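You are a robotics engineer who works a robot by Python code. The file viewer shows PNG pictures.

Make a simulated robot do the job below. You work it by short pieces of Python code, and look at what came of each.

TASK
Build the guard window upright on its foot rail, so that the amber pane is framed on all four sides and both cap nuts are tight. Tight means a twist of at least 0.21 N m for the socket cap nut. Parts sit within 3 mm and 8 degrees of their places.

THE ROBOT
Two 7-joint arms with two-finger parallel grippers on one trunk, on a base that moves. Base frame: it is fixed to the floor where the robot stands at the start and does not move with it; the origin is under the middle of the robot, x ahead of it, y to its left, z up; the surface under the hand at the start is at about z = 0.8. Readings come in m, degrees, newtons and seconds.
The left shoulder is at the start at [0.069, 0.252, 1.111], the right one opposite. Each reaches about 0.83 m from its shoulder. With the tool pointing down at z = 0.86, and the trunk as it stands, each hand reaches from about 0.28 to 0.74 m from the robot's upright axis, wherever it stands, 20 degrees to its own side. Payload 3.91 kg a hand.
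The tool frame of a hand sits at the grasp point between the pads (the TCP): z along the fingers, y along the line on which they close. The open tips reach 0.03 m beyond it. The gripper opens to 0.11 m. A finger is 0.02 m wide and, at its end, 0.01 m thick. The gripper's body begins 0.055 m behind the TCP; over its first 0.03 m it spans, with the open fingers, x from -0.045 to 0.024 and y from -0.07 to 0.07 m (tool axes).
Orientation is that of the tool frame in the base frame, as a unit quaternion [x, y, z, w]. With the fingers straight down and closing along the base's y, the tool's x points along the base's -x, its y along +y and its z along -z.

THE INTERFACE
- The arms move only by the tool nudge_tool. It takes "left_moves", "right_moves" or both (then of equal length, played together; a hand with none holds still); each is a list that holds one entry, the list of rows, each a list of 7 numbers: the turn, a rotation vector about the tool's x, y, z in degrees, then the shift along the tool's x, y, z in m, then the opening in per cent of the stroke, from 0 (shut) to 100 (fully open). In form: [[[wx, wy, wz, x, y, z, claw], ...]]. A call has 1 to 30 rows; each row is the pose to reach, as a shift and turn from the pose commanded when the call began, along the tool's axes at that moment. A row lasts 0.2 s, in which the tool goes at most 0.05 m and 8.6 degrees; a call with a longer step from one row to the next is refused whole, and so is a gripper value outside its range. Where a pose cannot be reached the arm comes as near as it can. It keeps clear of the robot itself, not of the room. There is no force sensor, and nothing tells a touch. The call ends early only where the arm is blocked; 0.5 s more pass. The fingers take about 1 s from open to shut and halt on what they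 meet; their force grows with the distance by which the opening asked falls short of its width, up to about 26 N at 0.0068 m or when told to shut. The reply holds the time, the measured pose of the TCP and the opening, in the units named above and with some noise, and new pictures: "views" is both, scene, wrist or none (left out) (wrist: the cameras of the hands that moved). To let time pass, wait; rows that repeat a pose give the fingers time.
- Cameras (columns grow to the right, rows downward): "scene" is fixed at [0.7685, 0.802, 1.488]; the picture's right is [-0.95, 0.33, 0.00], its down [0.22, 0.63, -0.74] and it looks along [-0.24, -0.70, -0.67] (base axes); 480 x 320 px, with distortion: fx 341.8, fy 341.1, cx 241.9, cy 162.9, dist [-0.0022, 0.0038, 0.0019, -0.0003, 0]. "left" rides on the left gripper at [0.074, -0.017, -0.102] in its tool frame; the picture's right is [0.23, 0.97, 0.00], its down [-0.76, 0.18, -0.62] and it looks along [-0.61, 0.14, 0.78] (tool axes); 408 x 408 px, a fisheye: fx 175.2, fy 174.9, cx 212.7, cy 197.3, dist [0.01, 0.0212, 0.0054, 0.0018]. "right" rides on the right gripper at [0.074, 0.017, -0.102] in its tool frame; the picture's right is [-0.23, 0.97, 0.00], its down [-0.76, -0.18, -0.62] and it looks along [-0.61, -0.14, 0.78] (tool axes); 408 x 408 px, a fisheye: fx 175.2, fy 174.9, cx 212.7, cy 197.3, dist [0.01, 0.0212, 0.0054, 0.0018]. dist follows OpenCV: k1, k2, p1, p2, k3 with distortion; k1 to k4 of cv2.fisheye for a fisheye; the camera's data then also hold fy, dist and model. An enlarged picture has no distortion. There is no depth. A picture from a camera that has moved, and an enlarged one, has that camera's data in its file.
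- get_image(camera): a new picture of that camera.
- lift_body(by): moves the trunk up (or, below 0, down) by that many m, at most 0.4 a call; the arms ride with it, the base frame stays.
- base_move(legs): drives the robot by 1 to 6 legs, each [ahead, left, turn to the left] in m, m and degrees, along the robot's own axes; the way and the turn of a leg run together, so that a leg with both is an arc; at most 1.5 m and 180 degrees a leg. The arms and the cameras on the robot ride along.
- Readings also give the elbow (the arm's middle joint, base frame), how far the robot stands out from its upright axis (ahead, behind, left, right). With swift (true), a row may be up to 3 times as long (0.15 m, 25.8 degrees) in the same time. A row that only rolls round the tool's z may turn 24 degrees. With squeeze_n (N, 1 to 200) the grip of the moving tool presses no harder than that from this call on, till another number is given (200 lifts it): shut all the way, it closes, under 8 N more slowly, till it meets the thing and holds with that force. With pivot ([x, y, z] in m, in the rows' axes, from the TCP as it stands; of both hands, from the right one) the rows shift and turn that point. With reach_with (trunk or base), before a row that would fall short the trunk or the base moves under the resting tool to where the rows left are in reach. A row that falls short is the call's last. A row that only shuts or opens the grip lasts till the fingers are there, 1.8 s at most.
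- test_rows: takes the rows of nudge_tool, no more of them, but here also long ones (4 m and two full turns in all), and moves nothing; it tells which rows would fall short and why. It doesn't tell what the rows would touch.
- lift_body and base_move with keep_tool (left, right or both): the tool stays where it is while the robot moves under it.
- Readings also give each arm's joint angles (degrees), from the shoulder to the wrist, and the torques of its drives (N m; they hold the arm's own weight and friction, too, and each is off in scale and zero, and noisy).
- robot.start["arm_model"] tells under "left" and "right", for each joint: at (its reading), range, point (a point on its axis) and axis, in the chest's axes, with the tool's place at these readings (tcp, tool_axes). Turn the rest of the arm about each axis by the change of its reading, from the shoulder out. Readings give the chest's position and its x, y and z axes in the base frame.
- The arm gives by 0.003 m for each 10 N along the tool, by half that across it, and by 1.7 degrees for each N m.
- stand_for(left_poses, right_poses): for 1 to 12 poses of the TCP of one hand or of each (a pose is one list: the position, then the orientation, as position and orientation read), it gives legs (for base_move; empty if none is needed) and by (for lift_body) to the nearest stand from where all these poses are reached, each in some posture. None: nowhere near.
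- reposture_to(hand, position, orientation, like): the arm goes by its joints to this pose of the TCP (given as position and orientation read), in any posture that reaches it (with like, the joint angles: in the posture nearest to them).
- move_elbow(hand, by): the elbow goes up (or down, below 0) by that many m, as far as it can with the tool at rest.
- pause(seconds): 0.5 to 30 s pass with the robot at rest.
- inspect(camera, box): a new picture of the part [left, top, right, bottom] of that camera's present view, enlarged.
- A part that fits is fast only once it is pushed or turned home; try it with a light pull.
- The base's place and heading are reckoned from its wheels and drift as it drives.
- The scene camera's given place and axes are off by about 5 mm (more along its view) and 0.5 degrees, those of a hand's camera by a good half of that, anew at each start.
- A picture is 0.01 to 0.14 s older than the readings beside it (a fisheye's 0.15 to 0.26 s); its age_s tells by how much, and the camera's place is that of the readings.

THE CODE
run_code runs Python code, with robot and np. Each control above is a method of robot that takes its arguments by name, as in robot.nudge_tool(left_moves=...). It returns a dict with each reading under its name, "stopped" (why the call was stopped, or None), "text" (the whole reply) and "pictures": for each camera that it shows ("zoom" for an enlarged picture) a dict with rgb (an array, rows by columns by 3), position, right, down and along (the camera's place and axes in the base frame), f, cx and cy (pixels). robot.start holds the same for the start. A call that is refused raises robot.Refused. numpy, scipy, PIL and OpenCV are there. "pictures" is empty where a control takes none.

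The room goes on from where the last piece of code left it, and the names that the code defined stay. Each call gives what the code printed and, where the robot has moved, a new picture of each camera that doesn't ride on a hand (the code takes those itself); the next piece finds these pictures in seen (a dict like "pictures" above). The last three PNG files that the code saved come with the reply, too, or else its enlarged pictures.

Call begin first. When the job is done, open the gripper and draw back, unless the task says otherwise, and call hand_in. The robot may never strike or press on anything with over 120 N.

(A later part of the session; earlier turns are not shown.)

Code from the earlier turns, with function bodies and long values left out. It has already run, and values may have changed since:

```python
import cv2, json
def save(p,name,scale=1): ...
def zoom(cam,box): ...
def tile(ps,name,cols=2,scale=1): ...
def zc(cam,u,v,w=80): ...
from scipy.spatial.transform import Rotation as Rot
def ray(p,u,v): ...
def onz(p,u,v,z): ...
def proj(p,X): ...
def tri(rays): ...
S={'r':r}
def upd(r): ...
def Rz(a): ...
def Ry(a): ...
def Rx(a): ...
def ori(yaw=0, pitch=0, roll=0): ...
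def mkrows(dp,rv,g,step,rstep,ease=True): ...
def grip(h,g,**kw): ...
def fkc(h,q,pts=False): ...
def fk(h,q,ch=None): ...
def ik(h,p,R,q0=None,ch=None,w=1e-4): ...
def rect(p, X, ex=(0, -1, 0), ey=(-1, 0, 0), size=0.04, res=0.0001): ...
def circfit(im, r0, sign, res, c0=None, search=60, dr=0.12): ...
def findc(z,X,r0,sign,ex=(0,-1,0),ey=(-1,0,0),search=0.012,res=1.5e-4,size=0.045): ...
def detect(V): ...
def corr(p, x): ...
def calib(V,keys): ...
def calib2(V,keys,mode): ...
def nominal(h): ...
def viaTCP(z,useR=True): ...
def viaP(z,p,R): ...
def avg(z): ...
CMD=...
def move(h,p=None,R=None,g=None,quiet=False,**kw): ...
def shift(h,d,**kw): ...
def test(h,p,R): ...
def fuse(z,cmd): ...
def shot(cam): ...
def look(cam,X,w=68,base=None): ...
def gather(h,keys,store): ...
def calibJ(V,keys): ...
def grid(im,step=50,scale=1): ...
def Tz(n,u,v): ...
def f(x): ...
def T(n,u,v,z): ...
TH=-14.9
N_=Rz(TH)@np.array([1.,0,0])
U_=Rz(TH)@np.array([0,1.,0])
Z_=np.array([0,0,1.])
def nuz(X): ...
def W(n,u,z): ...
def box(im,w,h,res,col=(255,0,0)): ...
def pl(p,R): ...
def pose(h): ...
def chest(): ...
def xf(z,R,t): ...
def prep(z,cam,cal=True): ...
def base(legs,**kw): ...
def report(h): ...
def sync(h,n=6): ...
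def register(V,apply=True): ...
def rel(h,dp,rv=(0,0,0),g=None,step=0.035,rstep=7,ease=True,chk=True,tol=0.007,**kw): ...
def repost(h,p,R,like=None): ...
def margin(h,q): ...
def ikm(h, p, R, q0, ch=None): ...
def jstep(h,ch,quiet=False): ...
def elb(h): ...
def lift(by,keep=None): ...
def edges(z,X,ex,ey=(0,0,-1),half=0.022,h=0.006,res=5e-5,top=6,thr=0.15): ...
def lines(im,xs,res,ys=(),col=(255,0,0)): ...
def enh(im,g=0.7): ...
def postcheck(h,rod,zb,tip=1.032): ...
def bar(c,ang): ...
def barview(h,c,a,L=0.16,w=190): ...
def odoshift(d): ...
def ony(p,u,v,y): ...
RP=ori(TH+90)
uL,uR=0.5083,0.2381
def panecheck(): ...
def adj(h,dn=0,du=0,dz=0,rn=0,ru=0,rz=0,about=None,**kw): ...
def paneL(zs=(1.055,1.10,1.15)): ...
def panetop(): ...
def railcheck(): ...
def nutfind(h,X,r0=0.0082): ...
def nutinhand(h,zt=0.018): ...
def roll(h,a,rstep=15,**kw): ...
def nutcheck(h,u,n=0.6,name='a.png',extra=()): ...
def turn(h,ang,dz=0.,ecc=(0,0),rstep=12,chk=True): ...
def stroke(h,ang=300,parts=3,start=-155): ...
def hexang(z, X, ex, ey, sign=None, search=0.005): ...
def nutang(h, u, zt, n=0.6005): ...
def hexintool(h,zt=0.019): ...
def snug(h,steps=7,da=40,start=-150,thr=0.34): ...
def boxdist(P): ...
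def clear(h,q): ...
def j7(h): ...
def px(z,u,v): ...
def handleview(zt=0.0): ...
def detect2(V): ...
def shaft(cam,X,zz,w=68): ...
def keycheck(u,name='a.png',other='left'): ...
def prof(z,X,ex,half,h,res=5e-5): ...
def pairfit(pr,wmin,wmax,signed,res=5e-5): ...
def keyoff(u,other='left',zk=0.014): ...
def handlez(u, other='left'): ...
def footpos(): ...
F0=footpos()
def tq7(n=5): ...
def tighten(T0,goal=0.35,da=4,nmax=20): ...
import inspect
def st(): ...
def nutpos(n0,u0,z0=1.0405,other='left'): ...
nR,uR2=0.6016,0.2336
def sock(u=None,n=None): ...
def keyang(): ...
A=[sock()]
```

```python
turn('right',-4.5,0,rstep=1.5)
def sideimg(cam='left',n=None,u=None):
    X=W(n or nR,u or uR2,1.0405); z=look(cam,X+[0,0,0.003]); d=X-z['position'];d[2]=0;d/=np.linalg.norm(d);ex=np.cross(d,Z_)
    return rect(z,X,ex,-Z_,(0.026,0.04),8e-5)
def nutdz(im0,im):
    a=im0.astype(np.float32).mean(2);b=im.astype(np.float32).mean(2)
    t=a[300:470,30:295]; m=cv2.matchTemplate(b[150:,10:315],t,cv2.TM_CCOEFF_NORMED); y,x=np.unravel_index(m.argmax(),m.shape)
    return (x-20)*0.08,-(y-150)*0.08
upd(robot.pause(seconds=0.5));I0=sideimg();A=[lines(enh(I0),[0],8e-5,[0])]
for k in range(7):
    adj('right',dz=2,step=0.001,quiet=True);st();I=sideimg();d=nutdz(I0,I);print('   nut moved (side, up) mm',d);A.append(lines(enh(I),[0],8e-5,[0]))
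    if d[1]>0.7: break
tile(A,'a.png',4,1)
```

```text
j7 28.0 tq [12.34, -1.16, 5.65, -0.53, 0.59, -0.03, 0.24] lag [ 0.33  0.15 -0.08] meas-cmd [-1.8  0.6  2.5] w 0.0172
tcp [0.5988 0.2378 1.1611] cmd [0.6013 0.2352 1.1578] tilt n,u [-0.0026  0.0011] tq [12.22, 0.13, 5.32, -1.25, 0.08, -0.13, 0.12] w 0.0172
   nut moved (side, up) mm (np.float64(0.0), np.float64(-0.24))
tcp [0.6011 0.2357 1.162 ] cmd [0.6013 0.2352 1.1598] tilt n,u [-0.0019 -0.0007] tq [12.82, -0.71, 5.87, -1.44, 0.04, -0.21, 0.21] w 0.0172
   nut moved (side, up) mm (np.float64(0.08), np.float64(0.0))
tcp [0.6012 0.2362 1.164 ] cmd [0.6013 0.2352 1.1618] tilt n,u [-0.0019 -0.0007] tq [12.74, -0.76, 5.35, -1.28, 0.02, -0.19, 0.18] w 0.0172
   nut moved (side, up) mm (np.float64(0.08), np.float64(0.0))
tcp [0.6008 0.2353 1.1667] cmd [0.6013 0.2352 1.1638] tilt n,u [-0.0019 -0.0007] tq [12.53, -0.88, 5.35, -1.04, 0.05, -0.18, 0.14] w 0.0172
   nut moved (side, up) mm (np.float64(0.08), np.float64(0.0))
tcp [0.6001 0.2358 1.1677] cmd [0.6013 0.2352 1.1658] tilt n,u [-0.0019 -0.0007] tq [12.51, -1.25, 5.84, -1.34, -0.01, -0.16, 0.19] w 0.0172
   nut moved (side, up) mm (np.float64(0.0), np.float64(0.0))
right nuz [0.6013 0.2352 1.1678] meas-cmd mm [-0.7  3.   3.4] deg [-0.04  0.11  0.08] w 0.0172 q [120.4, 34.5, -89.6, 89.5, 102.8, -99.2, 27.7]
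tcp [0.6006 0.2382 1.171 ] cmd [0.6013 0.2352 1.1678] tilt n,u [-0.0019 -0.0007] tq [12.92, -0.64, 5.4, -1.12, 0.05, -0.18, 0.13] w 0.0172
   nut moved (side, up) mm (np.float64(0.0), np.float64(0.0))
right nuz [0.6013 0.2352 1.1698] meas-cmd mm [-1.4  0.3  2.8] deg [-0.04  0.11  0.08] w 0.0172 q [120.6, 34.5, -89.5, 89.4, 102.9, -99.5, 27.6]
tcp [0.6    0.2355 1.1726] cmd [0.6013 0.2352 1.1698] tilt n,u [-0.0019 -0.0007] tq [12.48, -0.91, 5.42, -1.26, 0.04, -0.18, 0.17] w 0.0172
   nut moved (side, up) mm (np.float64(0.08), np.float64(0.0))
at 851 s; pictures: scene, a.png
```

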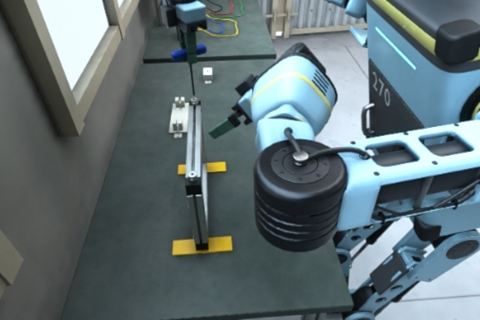

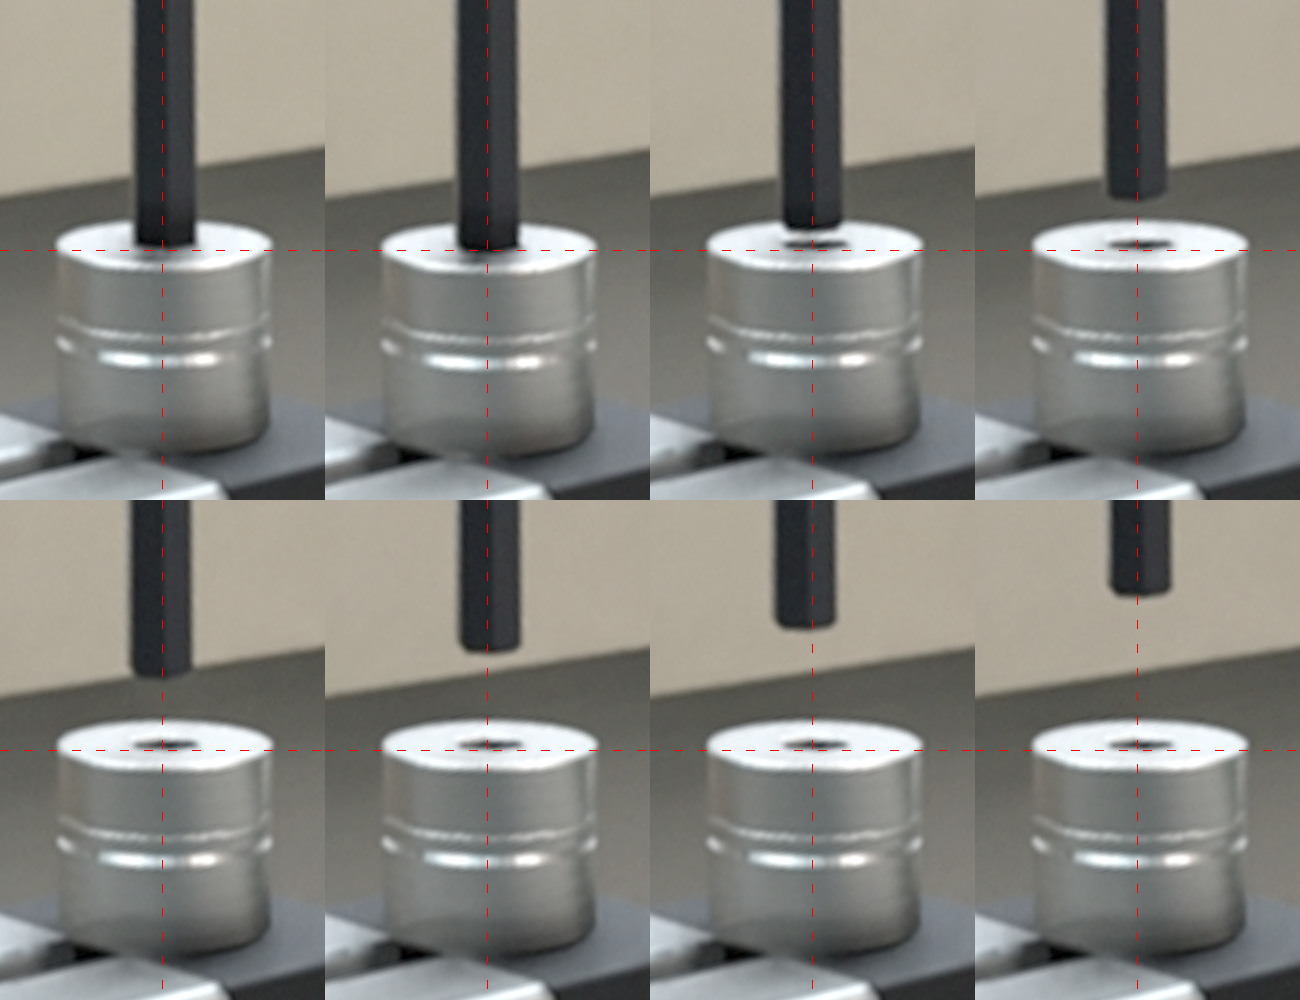

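```python
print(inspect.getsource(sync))
print(sync('right',8)); st()
adj('right',dz=12,step=0.004); st()
X=W(nR,uR2,1.0405); z=look('scene',X)
Y,a,af,im=hexang(z,X,-U_,-N_); print('nut',nuz(Y),a,af)
X2=W(nR,uL-0.0045,1.0405); z2=look('scene',X2)
Y2,a2,af2,im2=hexang(z2,X2,-U_,-N_); print('nutL',nuz(Y2),a2,af2)
tile([im,im2,enh(rect(z,X,-U_,-N_,0.032,6e-5)),enh(rect(z2,X2,-U_,-N_,0.032,6e-5))],'a.png',2,1)
```

```text
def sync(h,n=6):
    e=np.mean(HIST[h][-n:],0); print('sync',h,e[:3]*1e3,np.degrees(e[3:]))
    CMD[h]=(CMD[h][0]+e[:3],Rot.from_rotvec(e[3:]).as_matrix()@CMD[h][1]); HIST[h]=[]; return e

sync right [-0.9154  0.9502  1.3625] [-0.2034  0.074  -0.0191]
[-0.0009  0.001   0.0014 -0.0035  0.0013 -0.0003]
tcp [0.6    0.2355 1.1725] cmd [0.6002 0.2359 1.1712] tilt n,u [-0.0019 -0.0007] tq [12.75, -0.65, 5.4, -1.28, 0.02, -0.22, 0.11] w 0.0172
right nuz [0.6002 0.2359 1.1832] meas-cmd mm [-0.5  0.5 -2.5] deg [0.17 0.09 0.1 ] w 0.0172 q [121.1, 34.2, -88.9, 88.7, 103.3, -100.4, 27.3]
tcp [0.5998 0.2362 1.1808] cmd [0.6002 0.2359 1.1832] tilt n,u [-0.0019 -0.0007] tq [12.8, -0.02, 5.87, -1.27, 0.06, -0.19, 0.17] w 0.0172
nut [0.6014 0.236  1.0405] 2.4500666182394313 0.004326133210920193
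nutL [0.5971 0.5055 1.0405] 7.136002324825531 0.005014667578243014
at 854 s; pictures: scene, a.png
```

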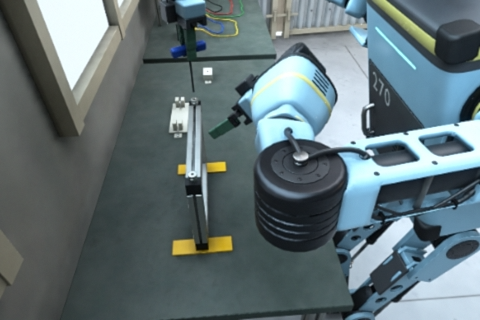

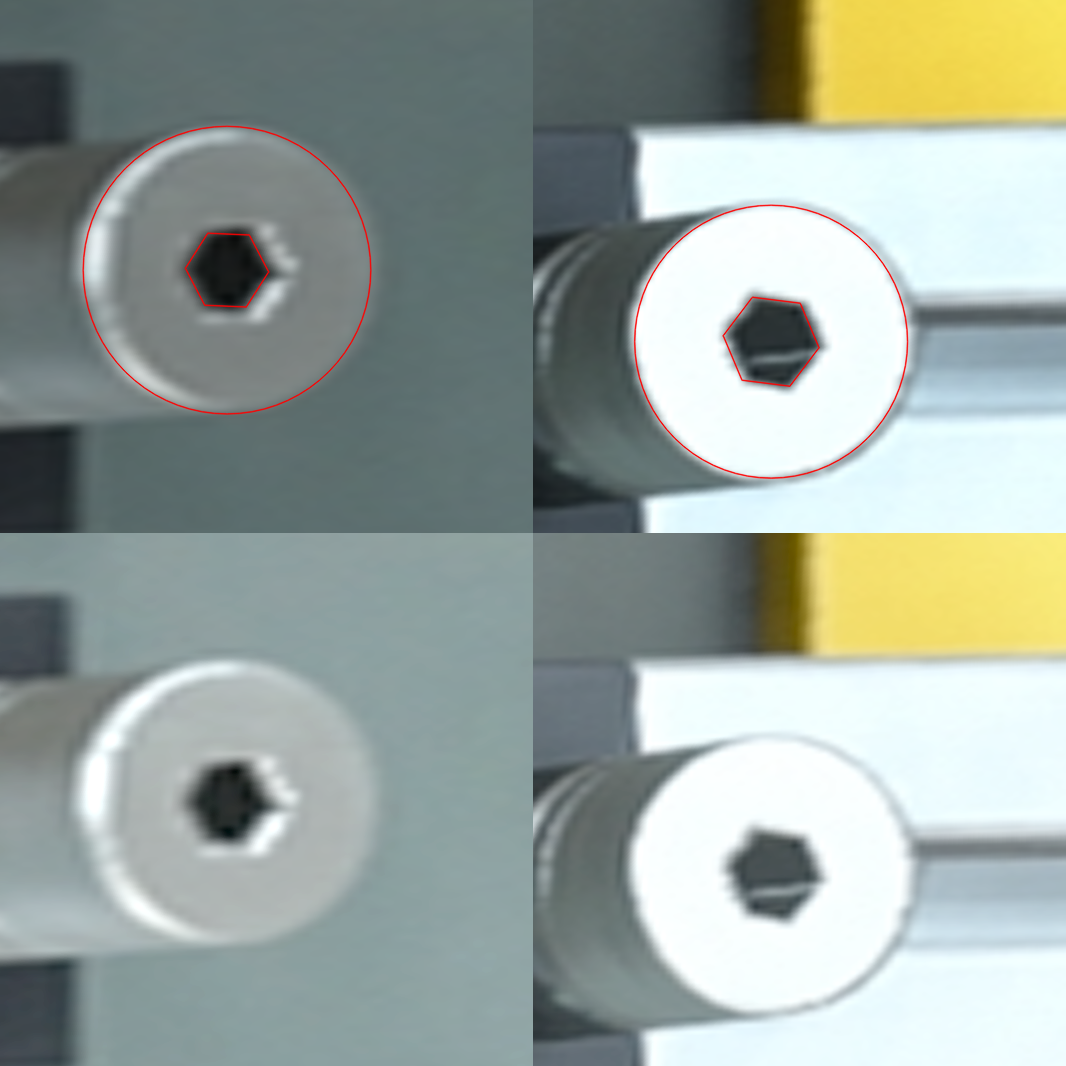

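```python
def avg(n=6,h='right'):
    P=[];T=[];E=[]
    for k in range(n):
        r=upd(robot.pause(seconds=0.5));p,R=pose(h);P.append(nuz(p));T.append(r[h+'_joint torques']);E.append(nuz(p-CMD[h][0]))
    P=np.array(P);print('tcp',P.mean(0).round(4),'sd',(P.std(0)*1e3).round(1),'m-c',(np.mean(E,0)*1e3).round(1),'tq',np.mean(T,0).round(2),'a %.1f'%keyang(),'w',r[h+'_gripper_width'],'chest z',r['chest position'][2]);return P.mean(0),np.mean(T,0)
avg(8)
adj('right',dz=-14,step=0.004,quiet=True);avg()
o,k=nutpos(nR,uR2)
tile([lines(enh(sideimg('left')),[0],8e-5,[0]),lines(enh(sideimg('scene')),[0],8e-5,[0])],'a.png',2,1.5)
```

```text
tcp [0.5998 0.2361 1.1807] sd [0. 0. 0.] m-c [-0.4  0.2 -2.5] tq [12.98 -0.67  5.61 -1.35  0.06 -0.2   0.15] a 62.1 w 0.0172 chest z 1.2323
tcp [0.6006 0.2363 1.1676] sd [0. 0. 0.] m-c [ 0.4  0.4 -1.6] tq [13.05 -0.82  5.64 -1.23  0.03 -0.18  0.15] a 62.1 w 0.0172 chest z 1.2323
   scene nut 0.00 (17.0) key 0.45 (4.6)
   left nut -0.25 (16.3) key 0.15 (4.7)
nut n,u [0.6016 0.234 ] key [0.6011 0.2338]
at 862 s; pictures: scene, a.png
```

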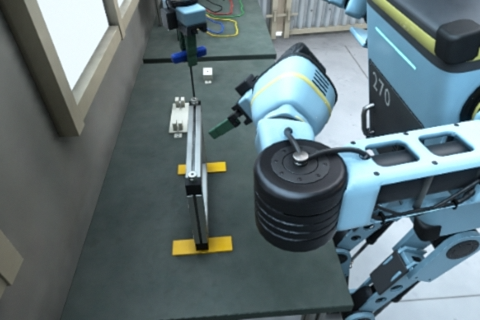

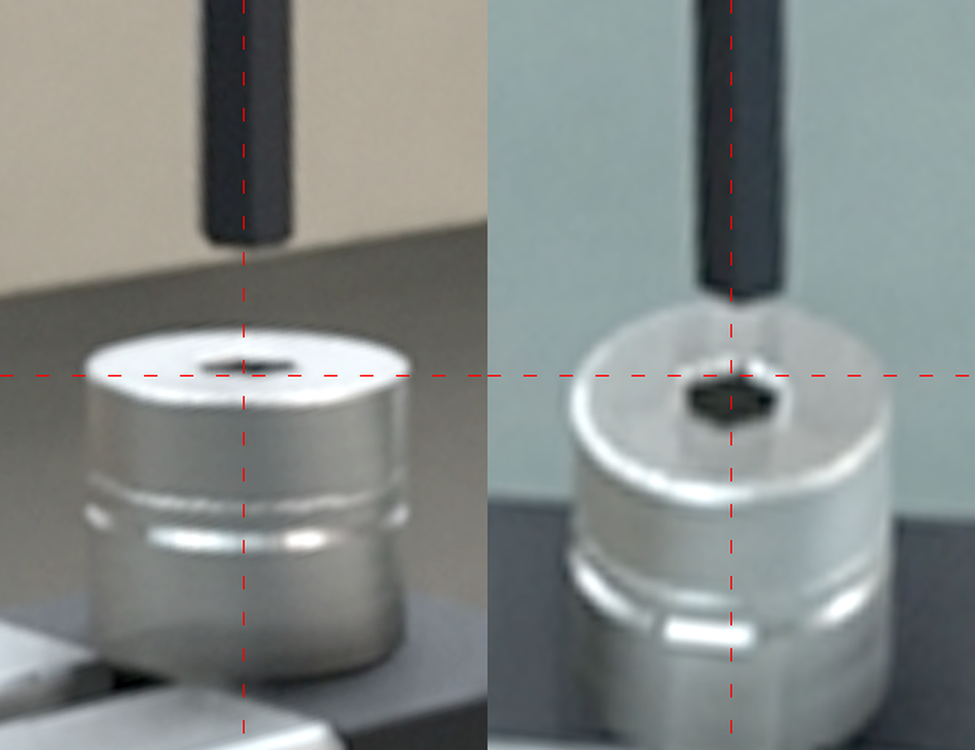

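```python
adj('right',dn=0.4,dz=-4.5,step=0.002,quiet=True);avg(2);o,k=nutpos(nR,uR2)
A=[lines(enh(sideimg('left')),[0],8e-5,[0])]
for k in range(6):
    adj('right',dz=-2,step=0.001,quiet=True);P,T=avg(2);A.append(lines(enh(sideimg('left')),[0],8e-5,[0]))
    if T[0]<10.8: break
tile(A,'a.png',4,1)
```

```text
tcp [0.6009 0.237  1.163 ] sd [0. 0. 0.] m-c [ 0.3  1.1 -1.7] tq [12.78 -0.78  5.51 -0.97  0.02 -0.22  0.16] a 62.1 w 0.0172 chest z 1.2337
   scene nut 0.00 (17.0) key -0.15 (4.6)
   left nut -0.20 (16.3) key -0.47 (4.8)
nut n,u [0.6016 0.2339] key [0.6017 0.2341]
tcp [0.6014 0.2366 1.1611] sd [0. 0. 0.] m-c [ 0.8  0.7 -1.6] tq [12.88 -1.72  5.46 -1.29  0.18 -0.11  0.15] a 62.1 w 0.0172 chest z 1.2337
right nuz [0.6006 0.2359 1.1607] meas-cmd mm [ 0.5 -1.3 -4.1] deg [-0.04  0.    0.1 ] w 0.0172 q [119.4, 34.9, -90.6, 90.4, 101.9, -97.8, 27.8]
tcp [0.6011 0.2345 1.1568] sd [0. 0. 0.] m-c [ 0.5 -1.4 -3.8] tq [12.98 -1.78  5.94 -1.28  0.48 -0.08  0.16] a 62.1 w 0.0172 chest z 1.2337
tcp [0.6013 0.2364 1.157 ] sd [0. 0. 0.] m-c [ 0.7  0.5 -1.7] tq [12.65 -1.76  5.74 -0.98  0.5   0.16  0.16] a 62.1 w 0.0172 chest z 1.2337
tcp [0.6015 0.2355 1.1556] sd [0. 0. 0.] m-c [ 0.9 -0.4 -1.1] tq [11.86 -0.58  5.32 -0.73  0.32  0.08  0.12] a 62.1 w 0.0172 chest z 1.2337
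tcp [0.6011 0.2355 1.1556] sd [0. 0. 0.] m-c [ 0.5 -0.4  0.9] tq [10.92 -1.06  4.46 -0.7   0.5  -0.01  0.12] a 62.2 w 0.0172 chest z 1.2337
tcp [0.6008 0.2361 1.1547] sd [0. 0. 0.] m-c [0.3 0.2 2. ] tq [ 9.39 -1.52  3.16 -0.29  0.42  0.1   0.16] a 62.2 w 0.0172 chest z 1.233
at 877 s; pictures: scene, a.png
```

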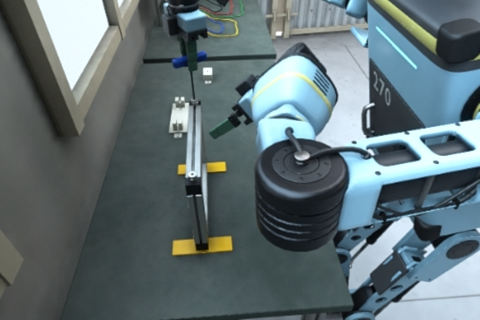

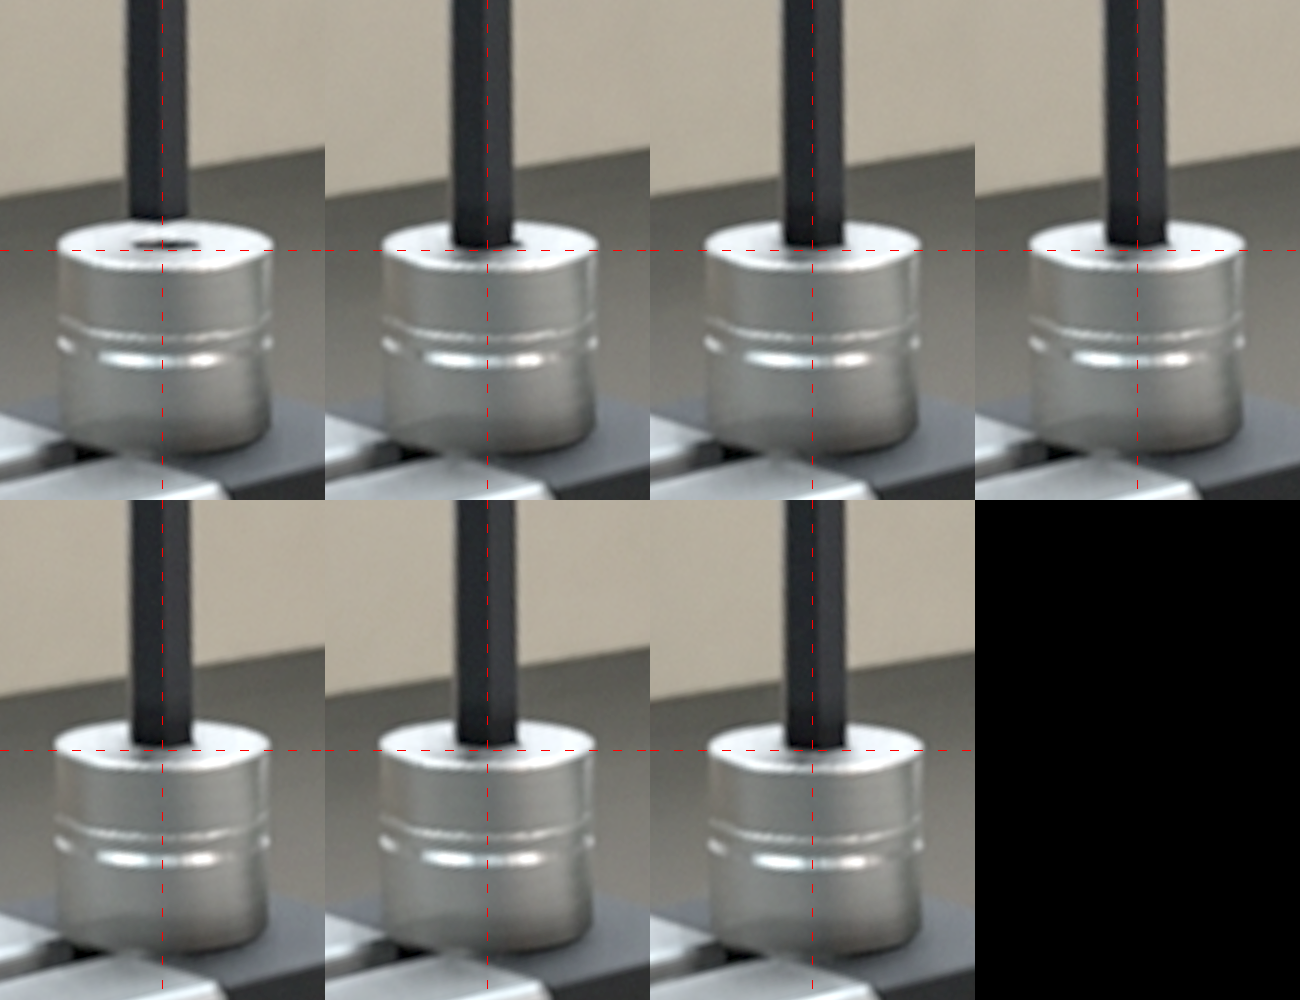

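```python
LOG=[]
def tstep(da,n=4):
    import io,contextlib
    with contextlib.redirect_stdout(io.StringIO()): r=turn('right',da,0,rstep=2)
    t1=r['right_joint torques'][6];w1=r['right_gripper_width'];ts=[]
    for k in range(n):
        r=upd(robot.pause(seconds=0.5));ts.append(r['right_joint torques'][6])
    ac=Rot.from_matrix(RP.T@CMD['right'][1]).as_rotvec(degrees=True)[2]
    print('cmd %.1f meas %.2f j7 %.1f  stop %.2f held'%(ac,keyang(),r['right_joint angles'][6],t1),ts,'mean %.3f'%np.mean(ts),'w',w1,r['right_gripper_width'],'j1 %.1f'%r['right_joint torques'][0],'z %.4f'%pose('right')[0][2])
    LOG.append((ac,keyang(),t1,np.mean(ts)));return np.mean(ts)
A=[sock()]
for k in range(11):
    t=tstep(2);A.append(sock())
    if t>0.5: break
tile(A,'a.png',4,0.9)
```

```text
cmd 64.2 meas 64.19 j7 29.7  stop 0.24 held [0.15, 0.18, 0.13, 0.14] mean 0.150 w 0.0172 0.0172 j1 9.3 z 1.1547
cmd 66.2 meas 66.03 j7 31.9  stop 0.14 held [0.17, 0.21, 0.18, 0.18] mean 0.185 w 0.0172 0.0172 j1 9.5 z 1.1547
cmd 68.2 meas 68.21 j7 33.8  stop 0.19 held [0.16, 0.19, 0.18, 0.15] mean 0.170 w 0.0172 0.0172 j1 9.9 z 1.1547
cmd 70.2 meas 70.05 j7 35.7  stop 0.17 held [0.16, 0.2, 0.14, 0.12] mean 0.155 w 0.0172 0.0172 j1 10.0 z 1.1547
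cmd 72.2 meas 71.88 j7 37.5  stop 0.21 held [0.18, 0.21, 0.14, 0.17] mean 0.175 w 0.0172 0.0172 j1 9.9 z 1.1547
cmd 74.2 meas 74.06 j7 39.6  stop 0.20 held [0.22, 0.23, 0.15, 0.13] mean 0.182 w 0.0172 0.0172 j1 9.4 z 1.1546
cmd 76.2 meas 76.12 j7 41.7  stop 0.22 held [0.24, 0.26, 0.21, 0.16] mean 0.217 w 0.0172 0.0172 j1 9.5 z 1.1546
cmd 78.2 meas 78.07 j7 43.6  stop 0.19 held [0.19, 0.22, 0.24, 0.19] mean 0.210 w 0.0172 0.0172 j1 10.2 z 1.1546
cmd 80.2 meas 79.91 j7 45.5  stop 0.21 held [0.21, 0.24, 0.14, 0.17] mean 0.190 w 0.0172 0.0172 j1 9.2 z 1.1561
cmd 82.2 meas 82.20 j7 47.7  stop 0.25 held [0.22, 0.19, 0.22, 0.19] mean 0.205 w 0.0172 0.0172 j1 9.3 z 1.1561
cmd 84.2 meas 84.04 j7 49.5  stop 0.23 held [0.25, 0.18, 0.19, 0.2] mean 0.205 w 0.0172 0.0172 j1 10.0 z 1.1561
at 905 s; pictures: scene, a.png
```

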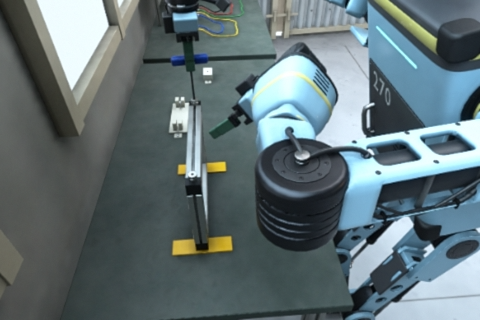

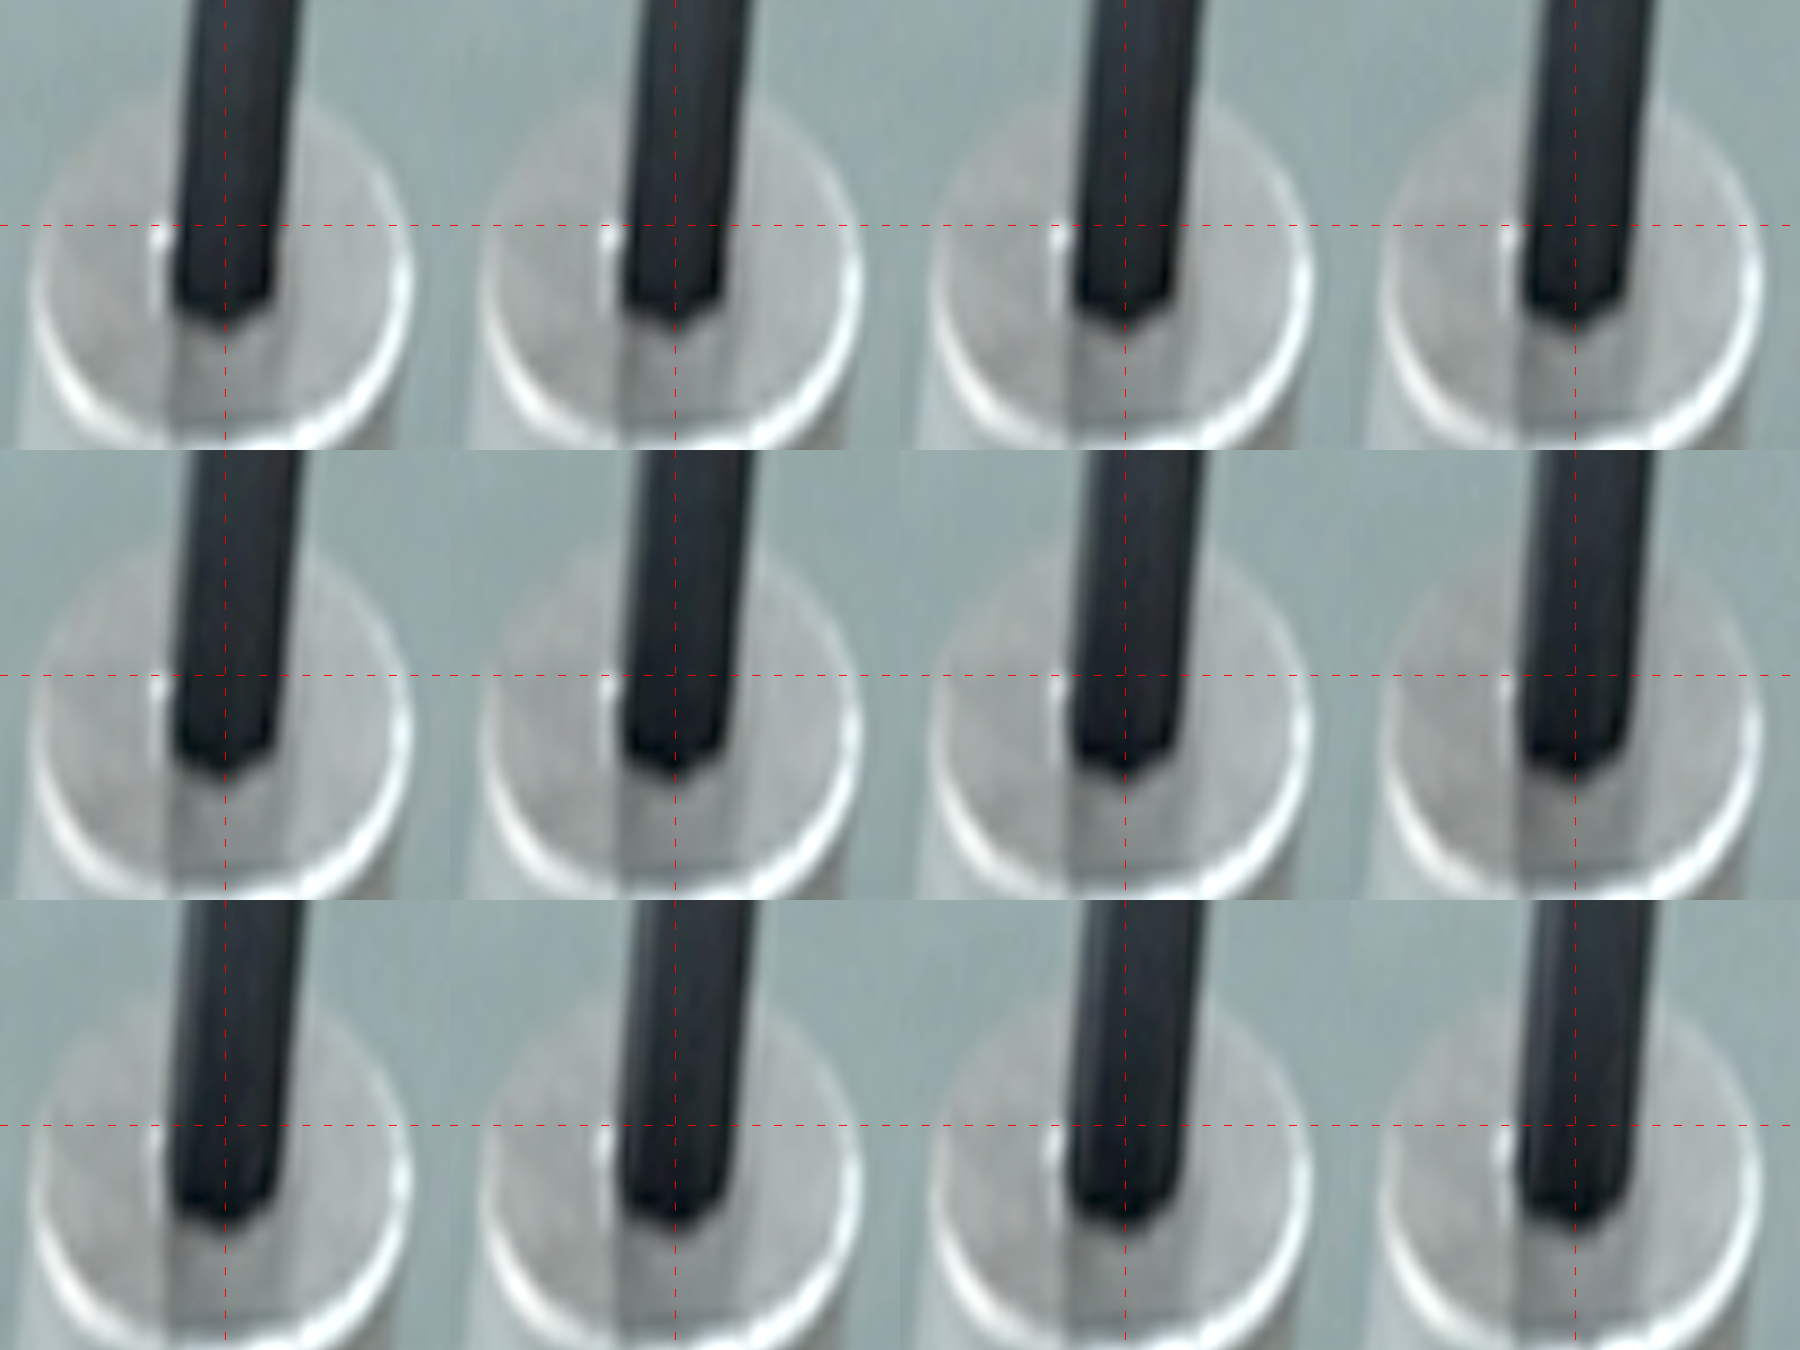

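```python
A=[sock()]
r=turn('right',38.2,0,rstep=10); avg(4); A.append(sock())
print(footpos()-F0)
tile(A+[lines(enh(sideimg('left')),[0],8e-5,[0])],'a.png',3,1)
```

```text
j7 87.5 tq [9.45, -2.6, 3.48, 0.24, 1.26, 0.28, 0.18] lag [-0.01 -0.61 -0.14] meas-cmd [-0.3 -0.6  3.5] w 0.0172
tcp [0.6003 0.2353 1.1562] sd [0. 0. 0.] m-c [-0.3 -0.6  3.5] tq [ 9.22 -2.58  3.56  0.04  1.12  0.36  0.14] a 122.3 w 0.0172 chest z 1.2356
[[-1.0119 -4.4274]
 [ 0.2805 -4.5405]
 [-1.018  -3.4559]]
at 908 s; pictures: scene, a.png
```

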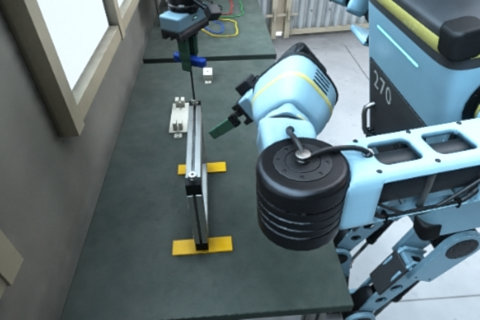

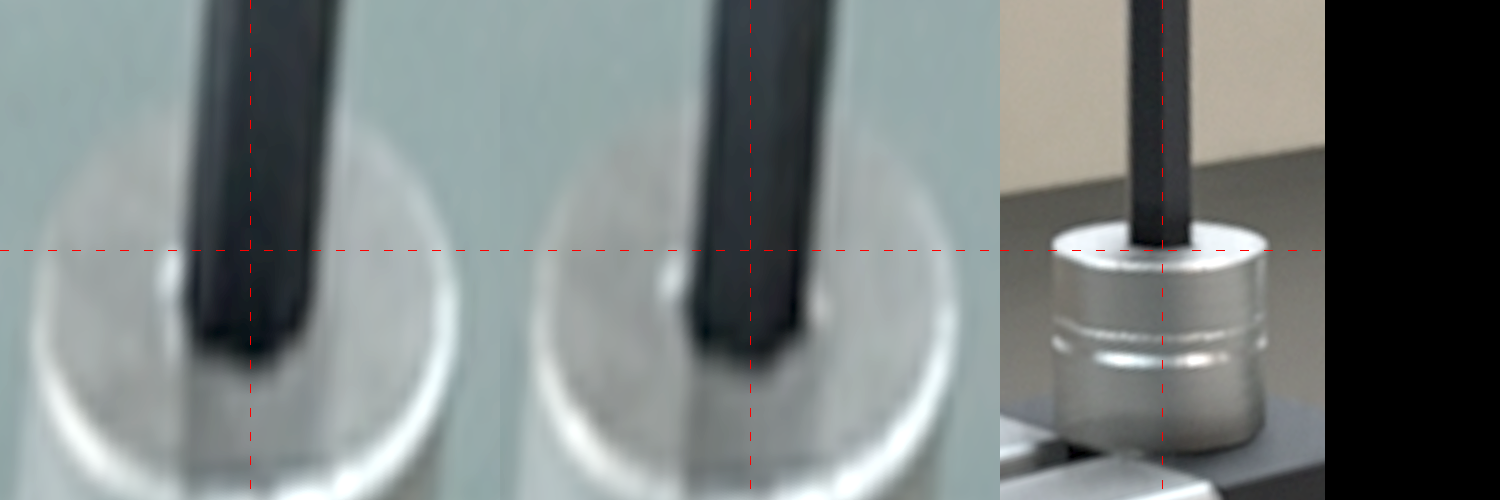

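```python
def keyout(cam='left',n=None,u=None,top=1.168):
    upd(robot.pause(seconds=0.5));I0=sideimg(cam,n,u)
    for k in range(14):
        adj('right',dz=2,step=0.001,quiet=True);r=upd(robot.pause(seconds=0.5));I=sideimg(cam,n,u);d=nutdz(I0,I);z=pose('right')[0][2]
        print('z %.4f j1 %.1f nut moved %.2f %.2f'%(z,r['right_joint torques'][0],*d))
        if d[1]>0.9: print('STUCK');return False
        if z>top: return True
ok=keyout()
if ok:
    adj('right',dz=10,step=0.004,quiet=True);avg(2)
    X=W(nR,uR2,1.0405); z=look('scene',X)
    Y,a,af,im=hexang(z,X,-U_,-N_); print('nut',nuz(Y),a,af)
    tile([im,enh(rect(z,X,-U_,-N_,0.032,6e-5)),enh(sideimg('left'))],'a.png',3,1)
```

```text
z 1.1562 j1 10.8 nut moved 0.24 -0.32
z 1.1562 j1 11.8 nut moved 0.08 -0.40
z 1.1563 j1 13.7 nut moved 0.64 -0.08
right nuz [0.6006 0.2359 1.1607] meas-cmd mm [ 0.1 -0.8 -4.2] deg [-0.03 -0.1   0.14] w 0.0172 q [120.9, 34.9, -94.0, 90.4, 103.3, -95.5, 87.5]
z 1.1566 j1 15.3 nut moved 0.96 0.08
right nuz [0.6006 0.2359 1.1627] meas-cmd mm [ 0.4 -0.2 -4.5] deg [ 0.33 -0.04  0.14] w 0.0172 q [120.9, 34.9, -93.7, 90.3, 103.6, -95.6, 87.4]
z 1.1582 j1 15.7 nut moved 0.24 0.80
right nuz [0.6006 0.2359 1.1647] meas-cmd mm [ 0.6  0.6 -5.2] deg [ 0.59  0.16 -0.01] w 0.0172 q [121.0, 34.7, -93.5, 89.9, 103.8, -95.8, 87.3]
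z 1.1595 j1 16.1 nut moved -0.80 2.24
STUCK
at 917 s; pictures: scene, 2328_zoom.png, 2333_zoom.png, 2338_zoom.png
```

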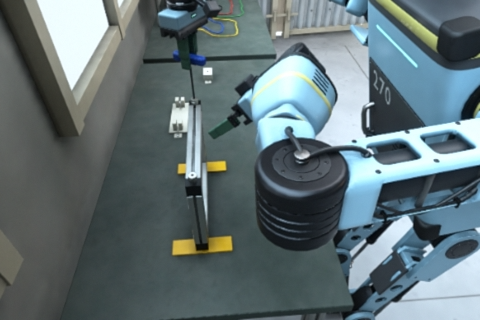

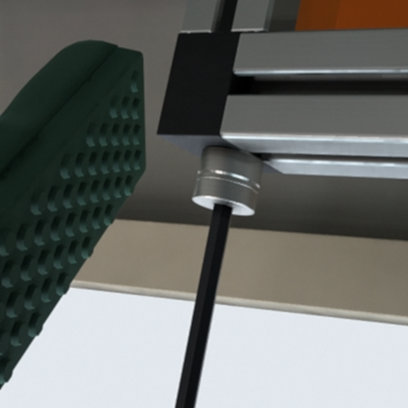

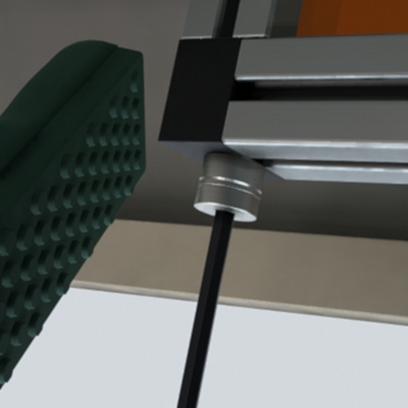

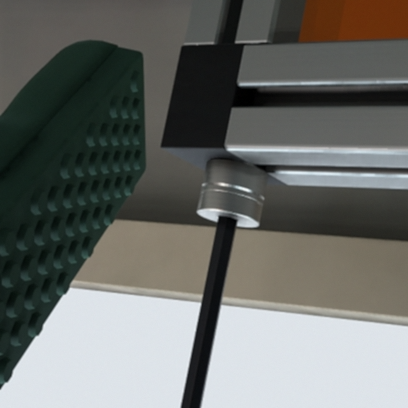

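```python
adj('right',dz=-7,step=0.001,quiet=True);avg(3)
print(footpos()-F0)
def sockavg(n=6,u=None,cam='scene',res=3e-5,size=0.02,nn=None):
    X=W(nn or nR,u or uR2,1.0405); L=[]
    b=shot(cam)
    for k in range(n):
        z=look(cam,X+W(np.random.uniform(-.01,.01),np.random.uniform(-.01,.01),0),base=b); L.append(rect(z,X,N_,U_,size,res).astype(float))
    return np.mean(L,0).astype(np.uint8)
I=sockavg(); z=look('right',W(nR,uR2,1.0405)); 
tile([enh(I),enh(rect(z,W(nR,uR2,1.0405),N_,U_,0.03,4.5e-5))],'a.png',2,1)
```

```text
tcp [0.6012 0.236  1.1557] sd [0. 0. 0.] m-c [ 0.7  0.1 -2. ] tq [12.79 -2.08  5.95 -0.62  0.81  0.31  0.12] a 122.4 w 0.0172 chest z 1.2353
[[-1.0249 -4.3287]
 [ 0.2207 -4.4459]
 [-1.0241 -3.3884]]
at 921 s; pictures: scene, a.png
```

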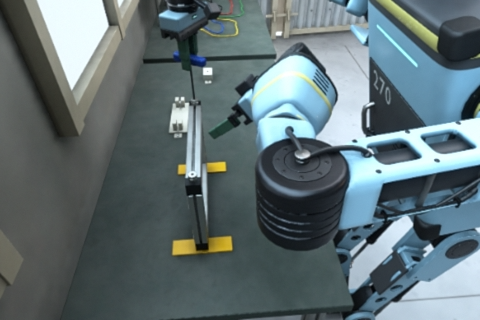

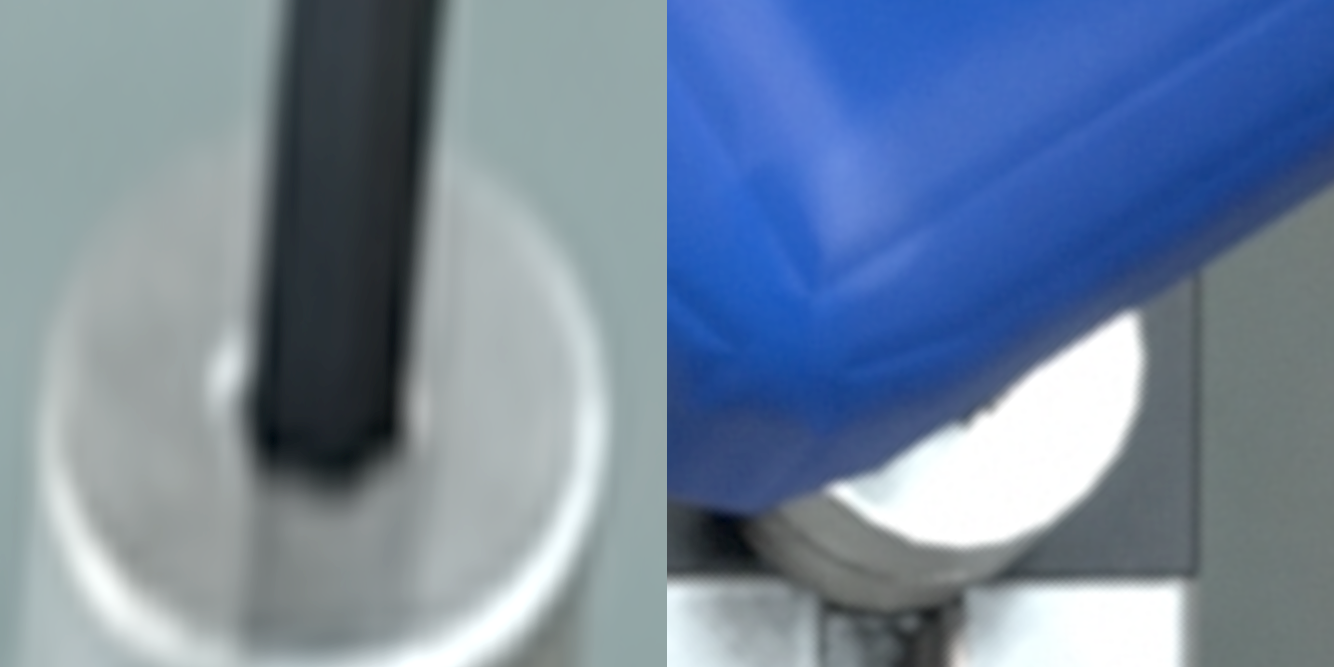

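```python
b=shot('left'); print(nuz(b['position']), nuz(b['along']), nuz(b['down']))
p,R=CMD['left']; print(nuz(p), [nuz(R[:,i]).round(2) for i in range(3)], S['r']['left_joint angles'])
X=W(nR,uR2,1.0405); d=b['position']-X; print(np.linalg.norm(d), np.degrees(np.arcsin(d[2]/np.linalg.norm(d))))
for (n,u,zz,yaw,pit) in [(0.52,0.35,1.10,-30,30),(0.53,0.33,1.10,-30,30),(0.53,0.33,1.11,-30,20),(0.52,0.33,1.10,-40,25),(0.52,0.33,1.12,-30,45),(0.52,0.33,1.14,-30,45)]:
    P=W(n,u,zz);Rr=ori(TH+yaw,pit);c=P+Rr@[0.074,-0.017,-0.102];d=c-X;L=np.linalg.norm(d)
    dt=Rr.T@(-d/L)
    print((n,u,zz,yaw,pit),'cam',nuz(c).round(3),'dist %.3f elev %.0f'%(L,np.degrees(np.arcsin(d[2]/L))),'dir in tool',dt.round(2),'off axis %.0f'%np.degrees(np.arccos(dt@[-0.61,0.14,0.78])),test('left',P,Rr))
```

```text
[0.3995 0.4066 1.0938] [ 0.9215 -0.3695 -0.1196] [0.169  0.1044 0.9801]
[0.51  0.36  1.075] [array([-0.61,  0.35, -0.71]), array([0.5 , 0.87, 0.  ]), array([ 0.61, -0.35, -0.71])] [102.4, 15.2, -92.1, 122.3, -137.6, 80.5, -97.9]
0.27135872219506724 11.317519248990045
(0.52, 0.35, 1.1, -30, 30) cam [0.412 0.393 1.151] dist 0.271 elev 24 dir in tool [-0.57 -0.16  0.8 ] off axis 17 every row is in reach
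(0.53, 0.33, 1.1, -30, 30) cam [0.422 0.373 1.151] dist 0.253 elev 26 dir in tool [-0.55 -0.12  0.82] off axis 16 every row is in reach
(0.53, 0.33, 1.11, -30, 20) cam [0.431 0.367 1.181] dist 0.258 elev 33 dir in tool [-0.6  -0.12  0.79] off axis 15 every row is in reach
(0.52, 0.33, 1.1, -40, 25) cam [0.425 0.388 1.161] dist 0.264 elev 27 dir in tool [-0.61 -0.02  0.79] off axis 9 every row is in reach
(0.52, 0.33, 1.12, -30, 45) cam [0.404 0.378 1.14 ] dist 0.264 elev 22 dir in tool [-0.39 -0.1   0.92] off axis 20 every row is in reach
(0.52, 0.33, 1.14, -30, 45) cam [0.404 0.378 1.16 ] dist 0.272 elev 26 dir in tool [-0.32 -0.09  0.94] off axis 23 every row is in reach
at 921 s; pictures: scene
```

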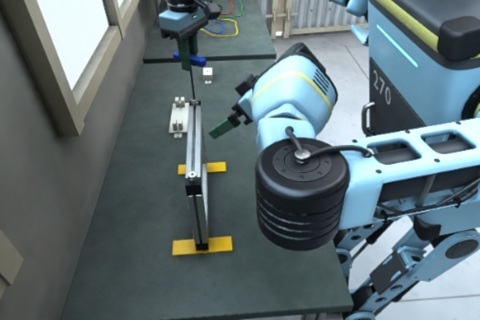

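```python
import io,contextlib
def quiet(f,*a,**k):
    with contextlib.redirect_stdout(io.StringIO()): return f(*a,**k)
def keyang():
    a=Rot.from_matrix(RP.T@pose('right')[1]).as_rotvec(degrees=True)[2]; return a
A=[]
print('a %.1f held %.3f'%(keyang(),tq7(14)));A.append(enh(sockavg(3,res=4.5e-5)))
for k in range(5):
    quiet(turn,'right',4,0,rstep=1); print('a %.1f held %.3f'%(keyang(),tq7(14)));A.append(enh(sockavg(3,res=4.5e-5)))
tile(A,'a.png',3,1)
```

```text
a 122.4 held 0.111
a 126.3 held 0.149
a 130.4 held 0.140
a 134.1 held 0.156
a 138.2 held 0.149
a 142.3 held 0.150
at 969 s; pictures: scene, a.png
```

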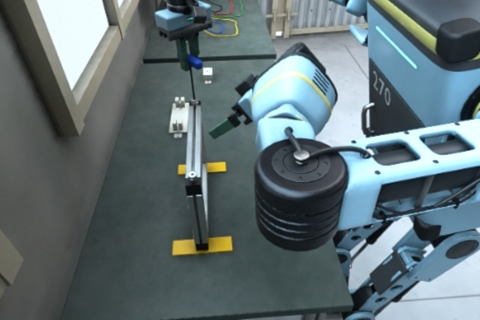

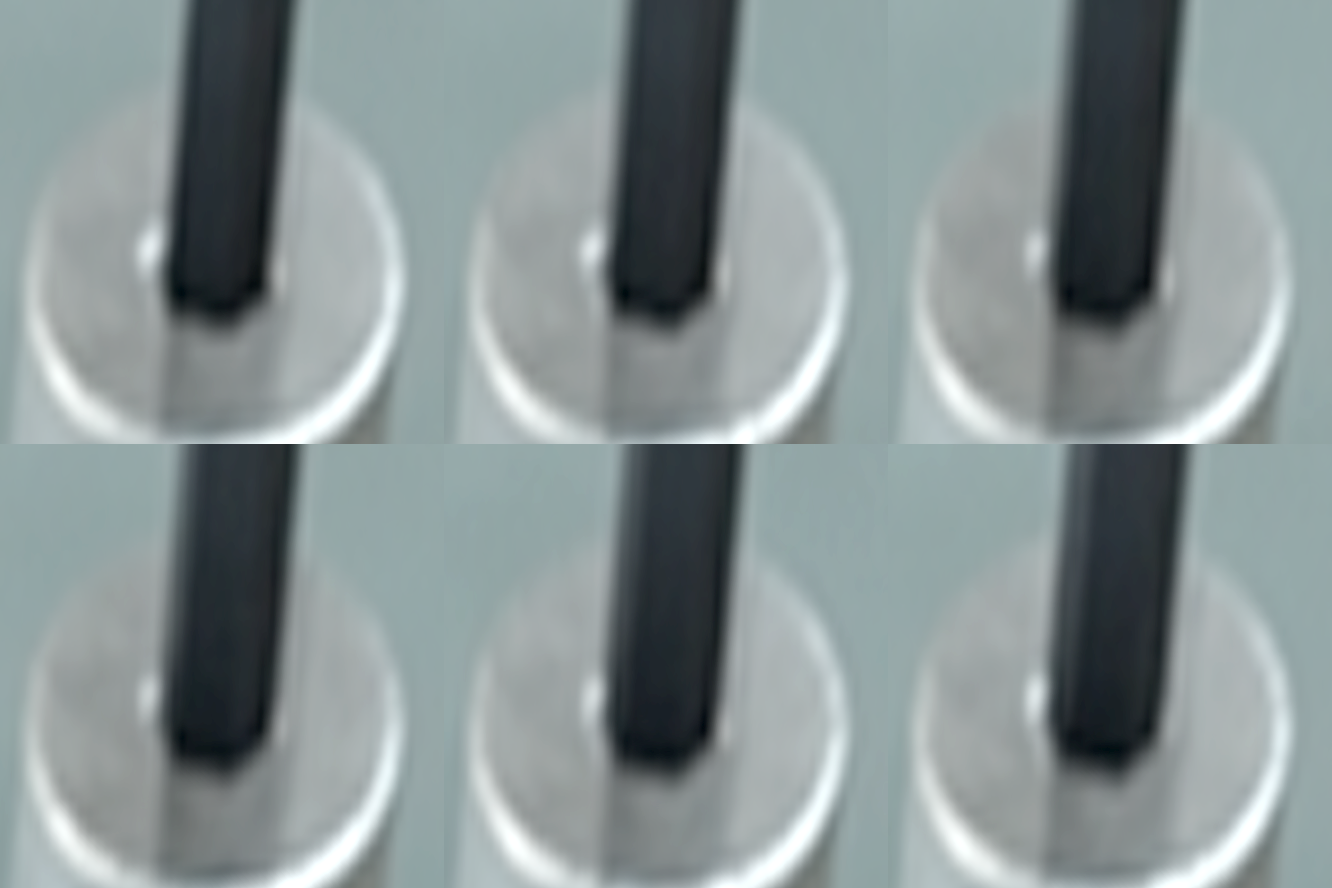

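```python
quiet(turn,'right',-7.5,0,rstep=1.5)
ok=keyout()
def sockang(u=None,n=None,k=3):
    X=W(n or nR,u or uR2,1.0405);b=shot('scene');out=[]
    for i in range(k):
        z=look('scene',X+W(np.random.uniform(-.01,.01),np.random.uniform(-.01,.01),0),base=b); Y,a,af,im=hexang(z,X,-U_,-N_); out.append(a)
    print('socket angles',np.round(out,1),nuz(Y)); return im,enh(rect(z,X,-U_,-N_,0.032,6e-5))
if ok:
    adj('right',dz=10,step=0.004,quiet=True);avg(2)
    tile(list(sockang())+[enh(sideimg('left'))],'a.png',3,1)
```

```text
z 1.1571 j1 12.4 nut moved 0.08 0.00
z 1.1603 j1 12.6 nut moved 0.08 -0.08
z 1.1609 j1 12.7 nut moved 0.16 0.00
z 1.1630 j1 12.3 nut moved 0.16 0.00
z 1.1651 j1 12.5 nut moved 0.08 0.00
z 1.1677 j1 12.9 nut moved 0.08 0.00
z 1.1708 j1 12.7 nut moved 0.08 0.00
tcp [0.6008 0.2362 1.1798] sd [0. 0. 0.] m-c [ 0.2  0.3 -1.8] tq [12.8  -0.84  5.4  -1.64  0.05 -0.14  0.1 ] a 134.9 w 0.0172 chest z 1.2347
socket angles [16.  15.3 16.6] [0.6012 0.2363 1.0405]
at 984 s; pictures: scene, a.png
```

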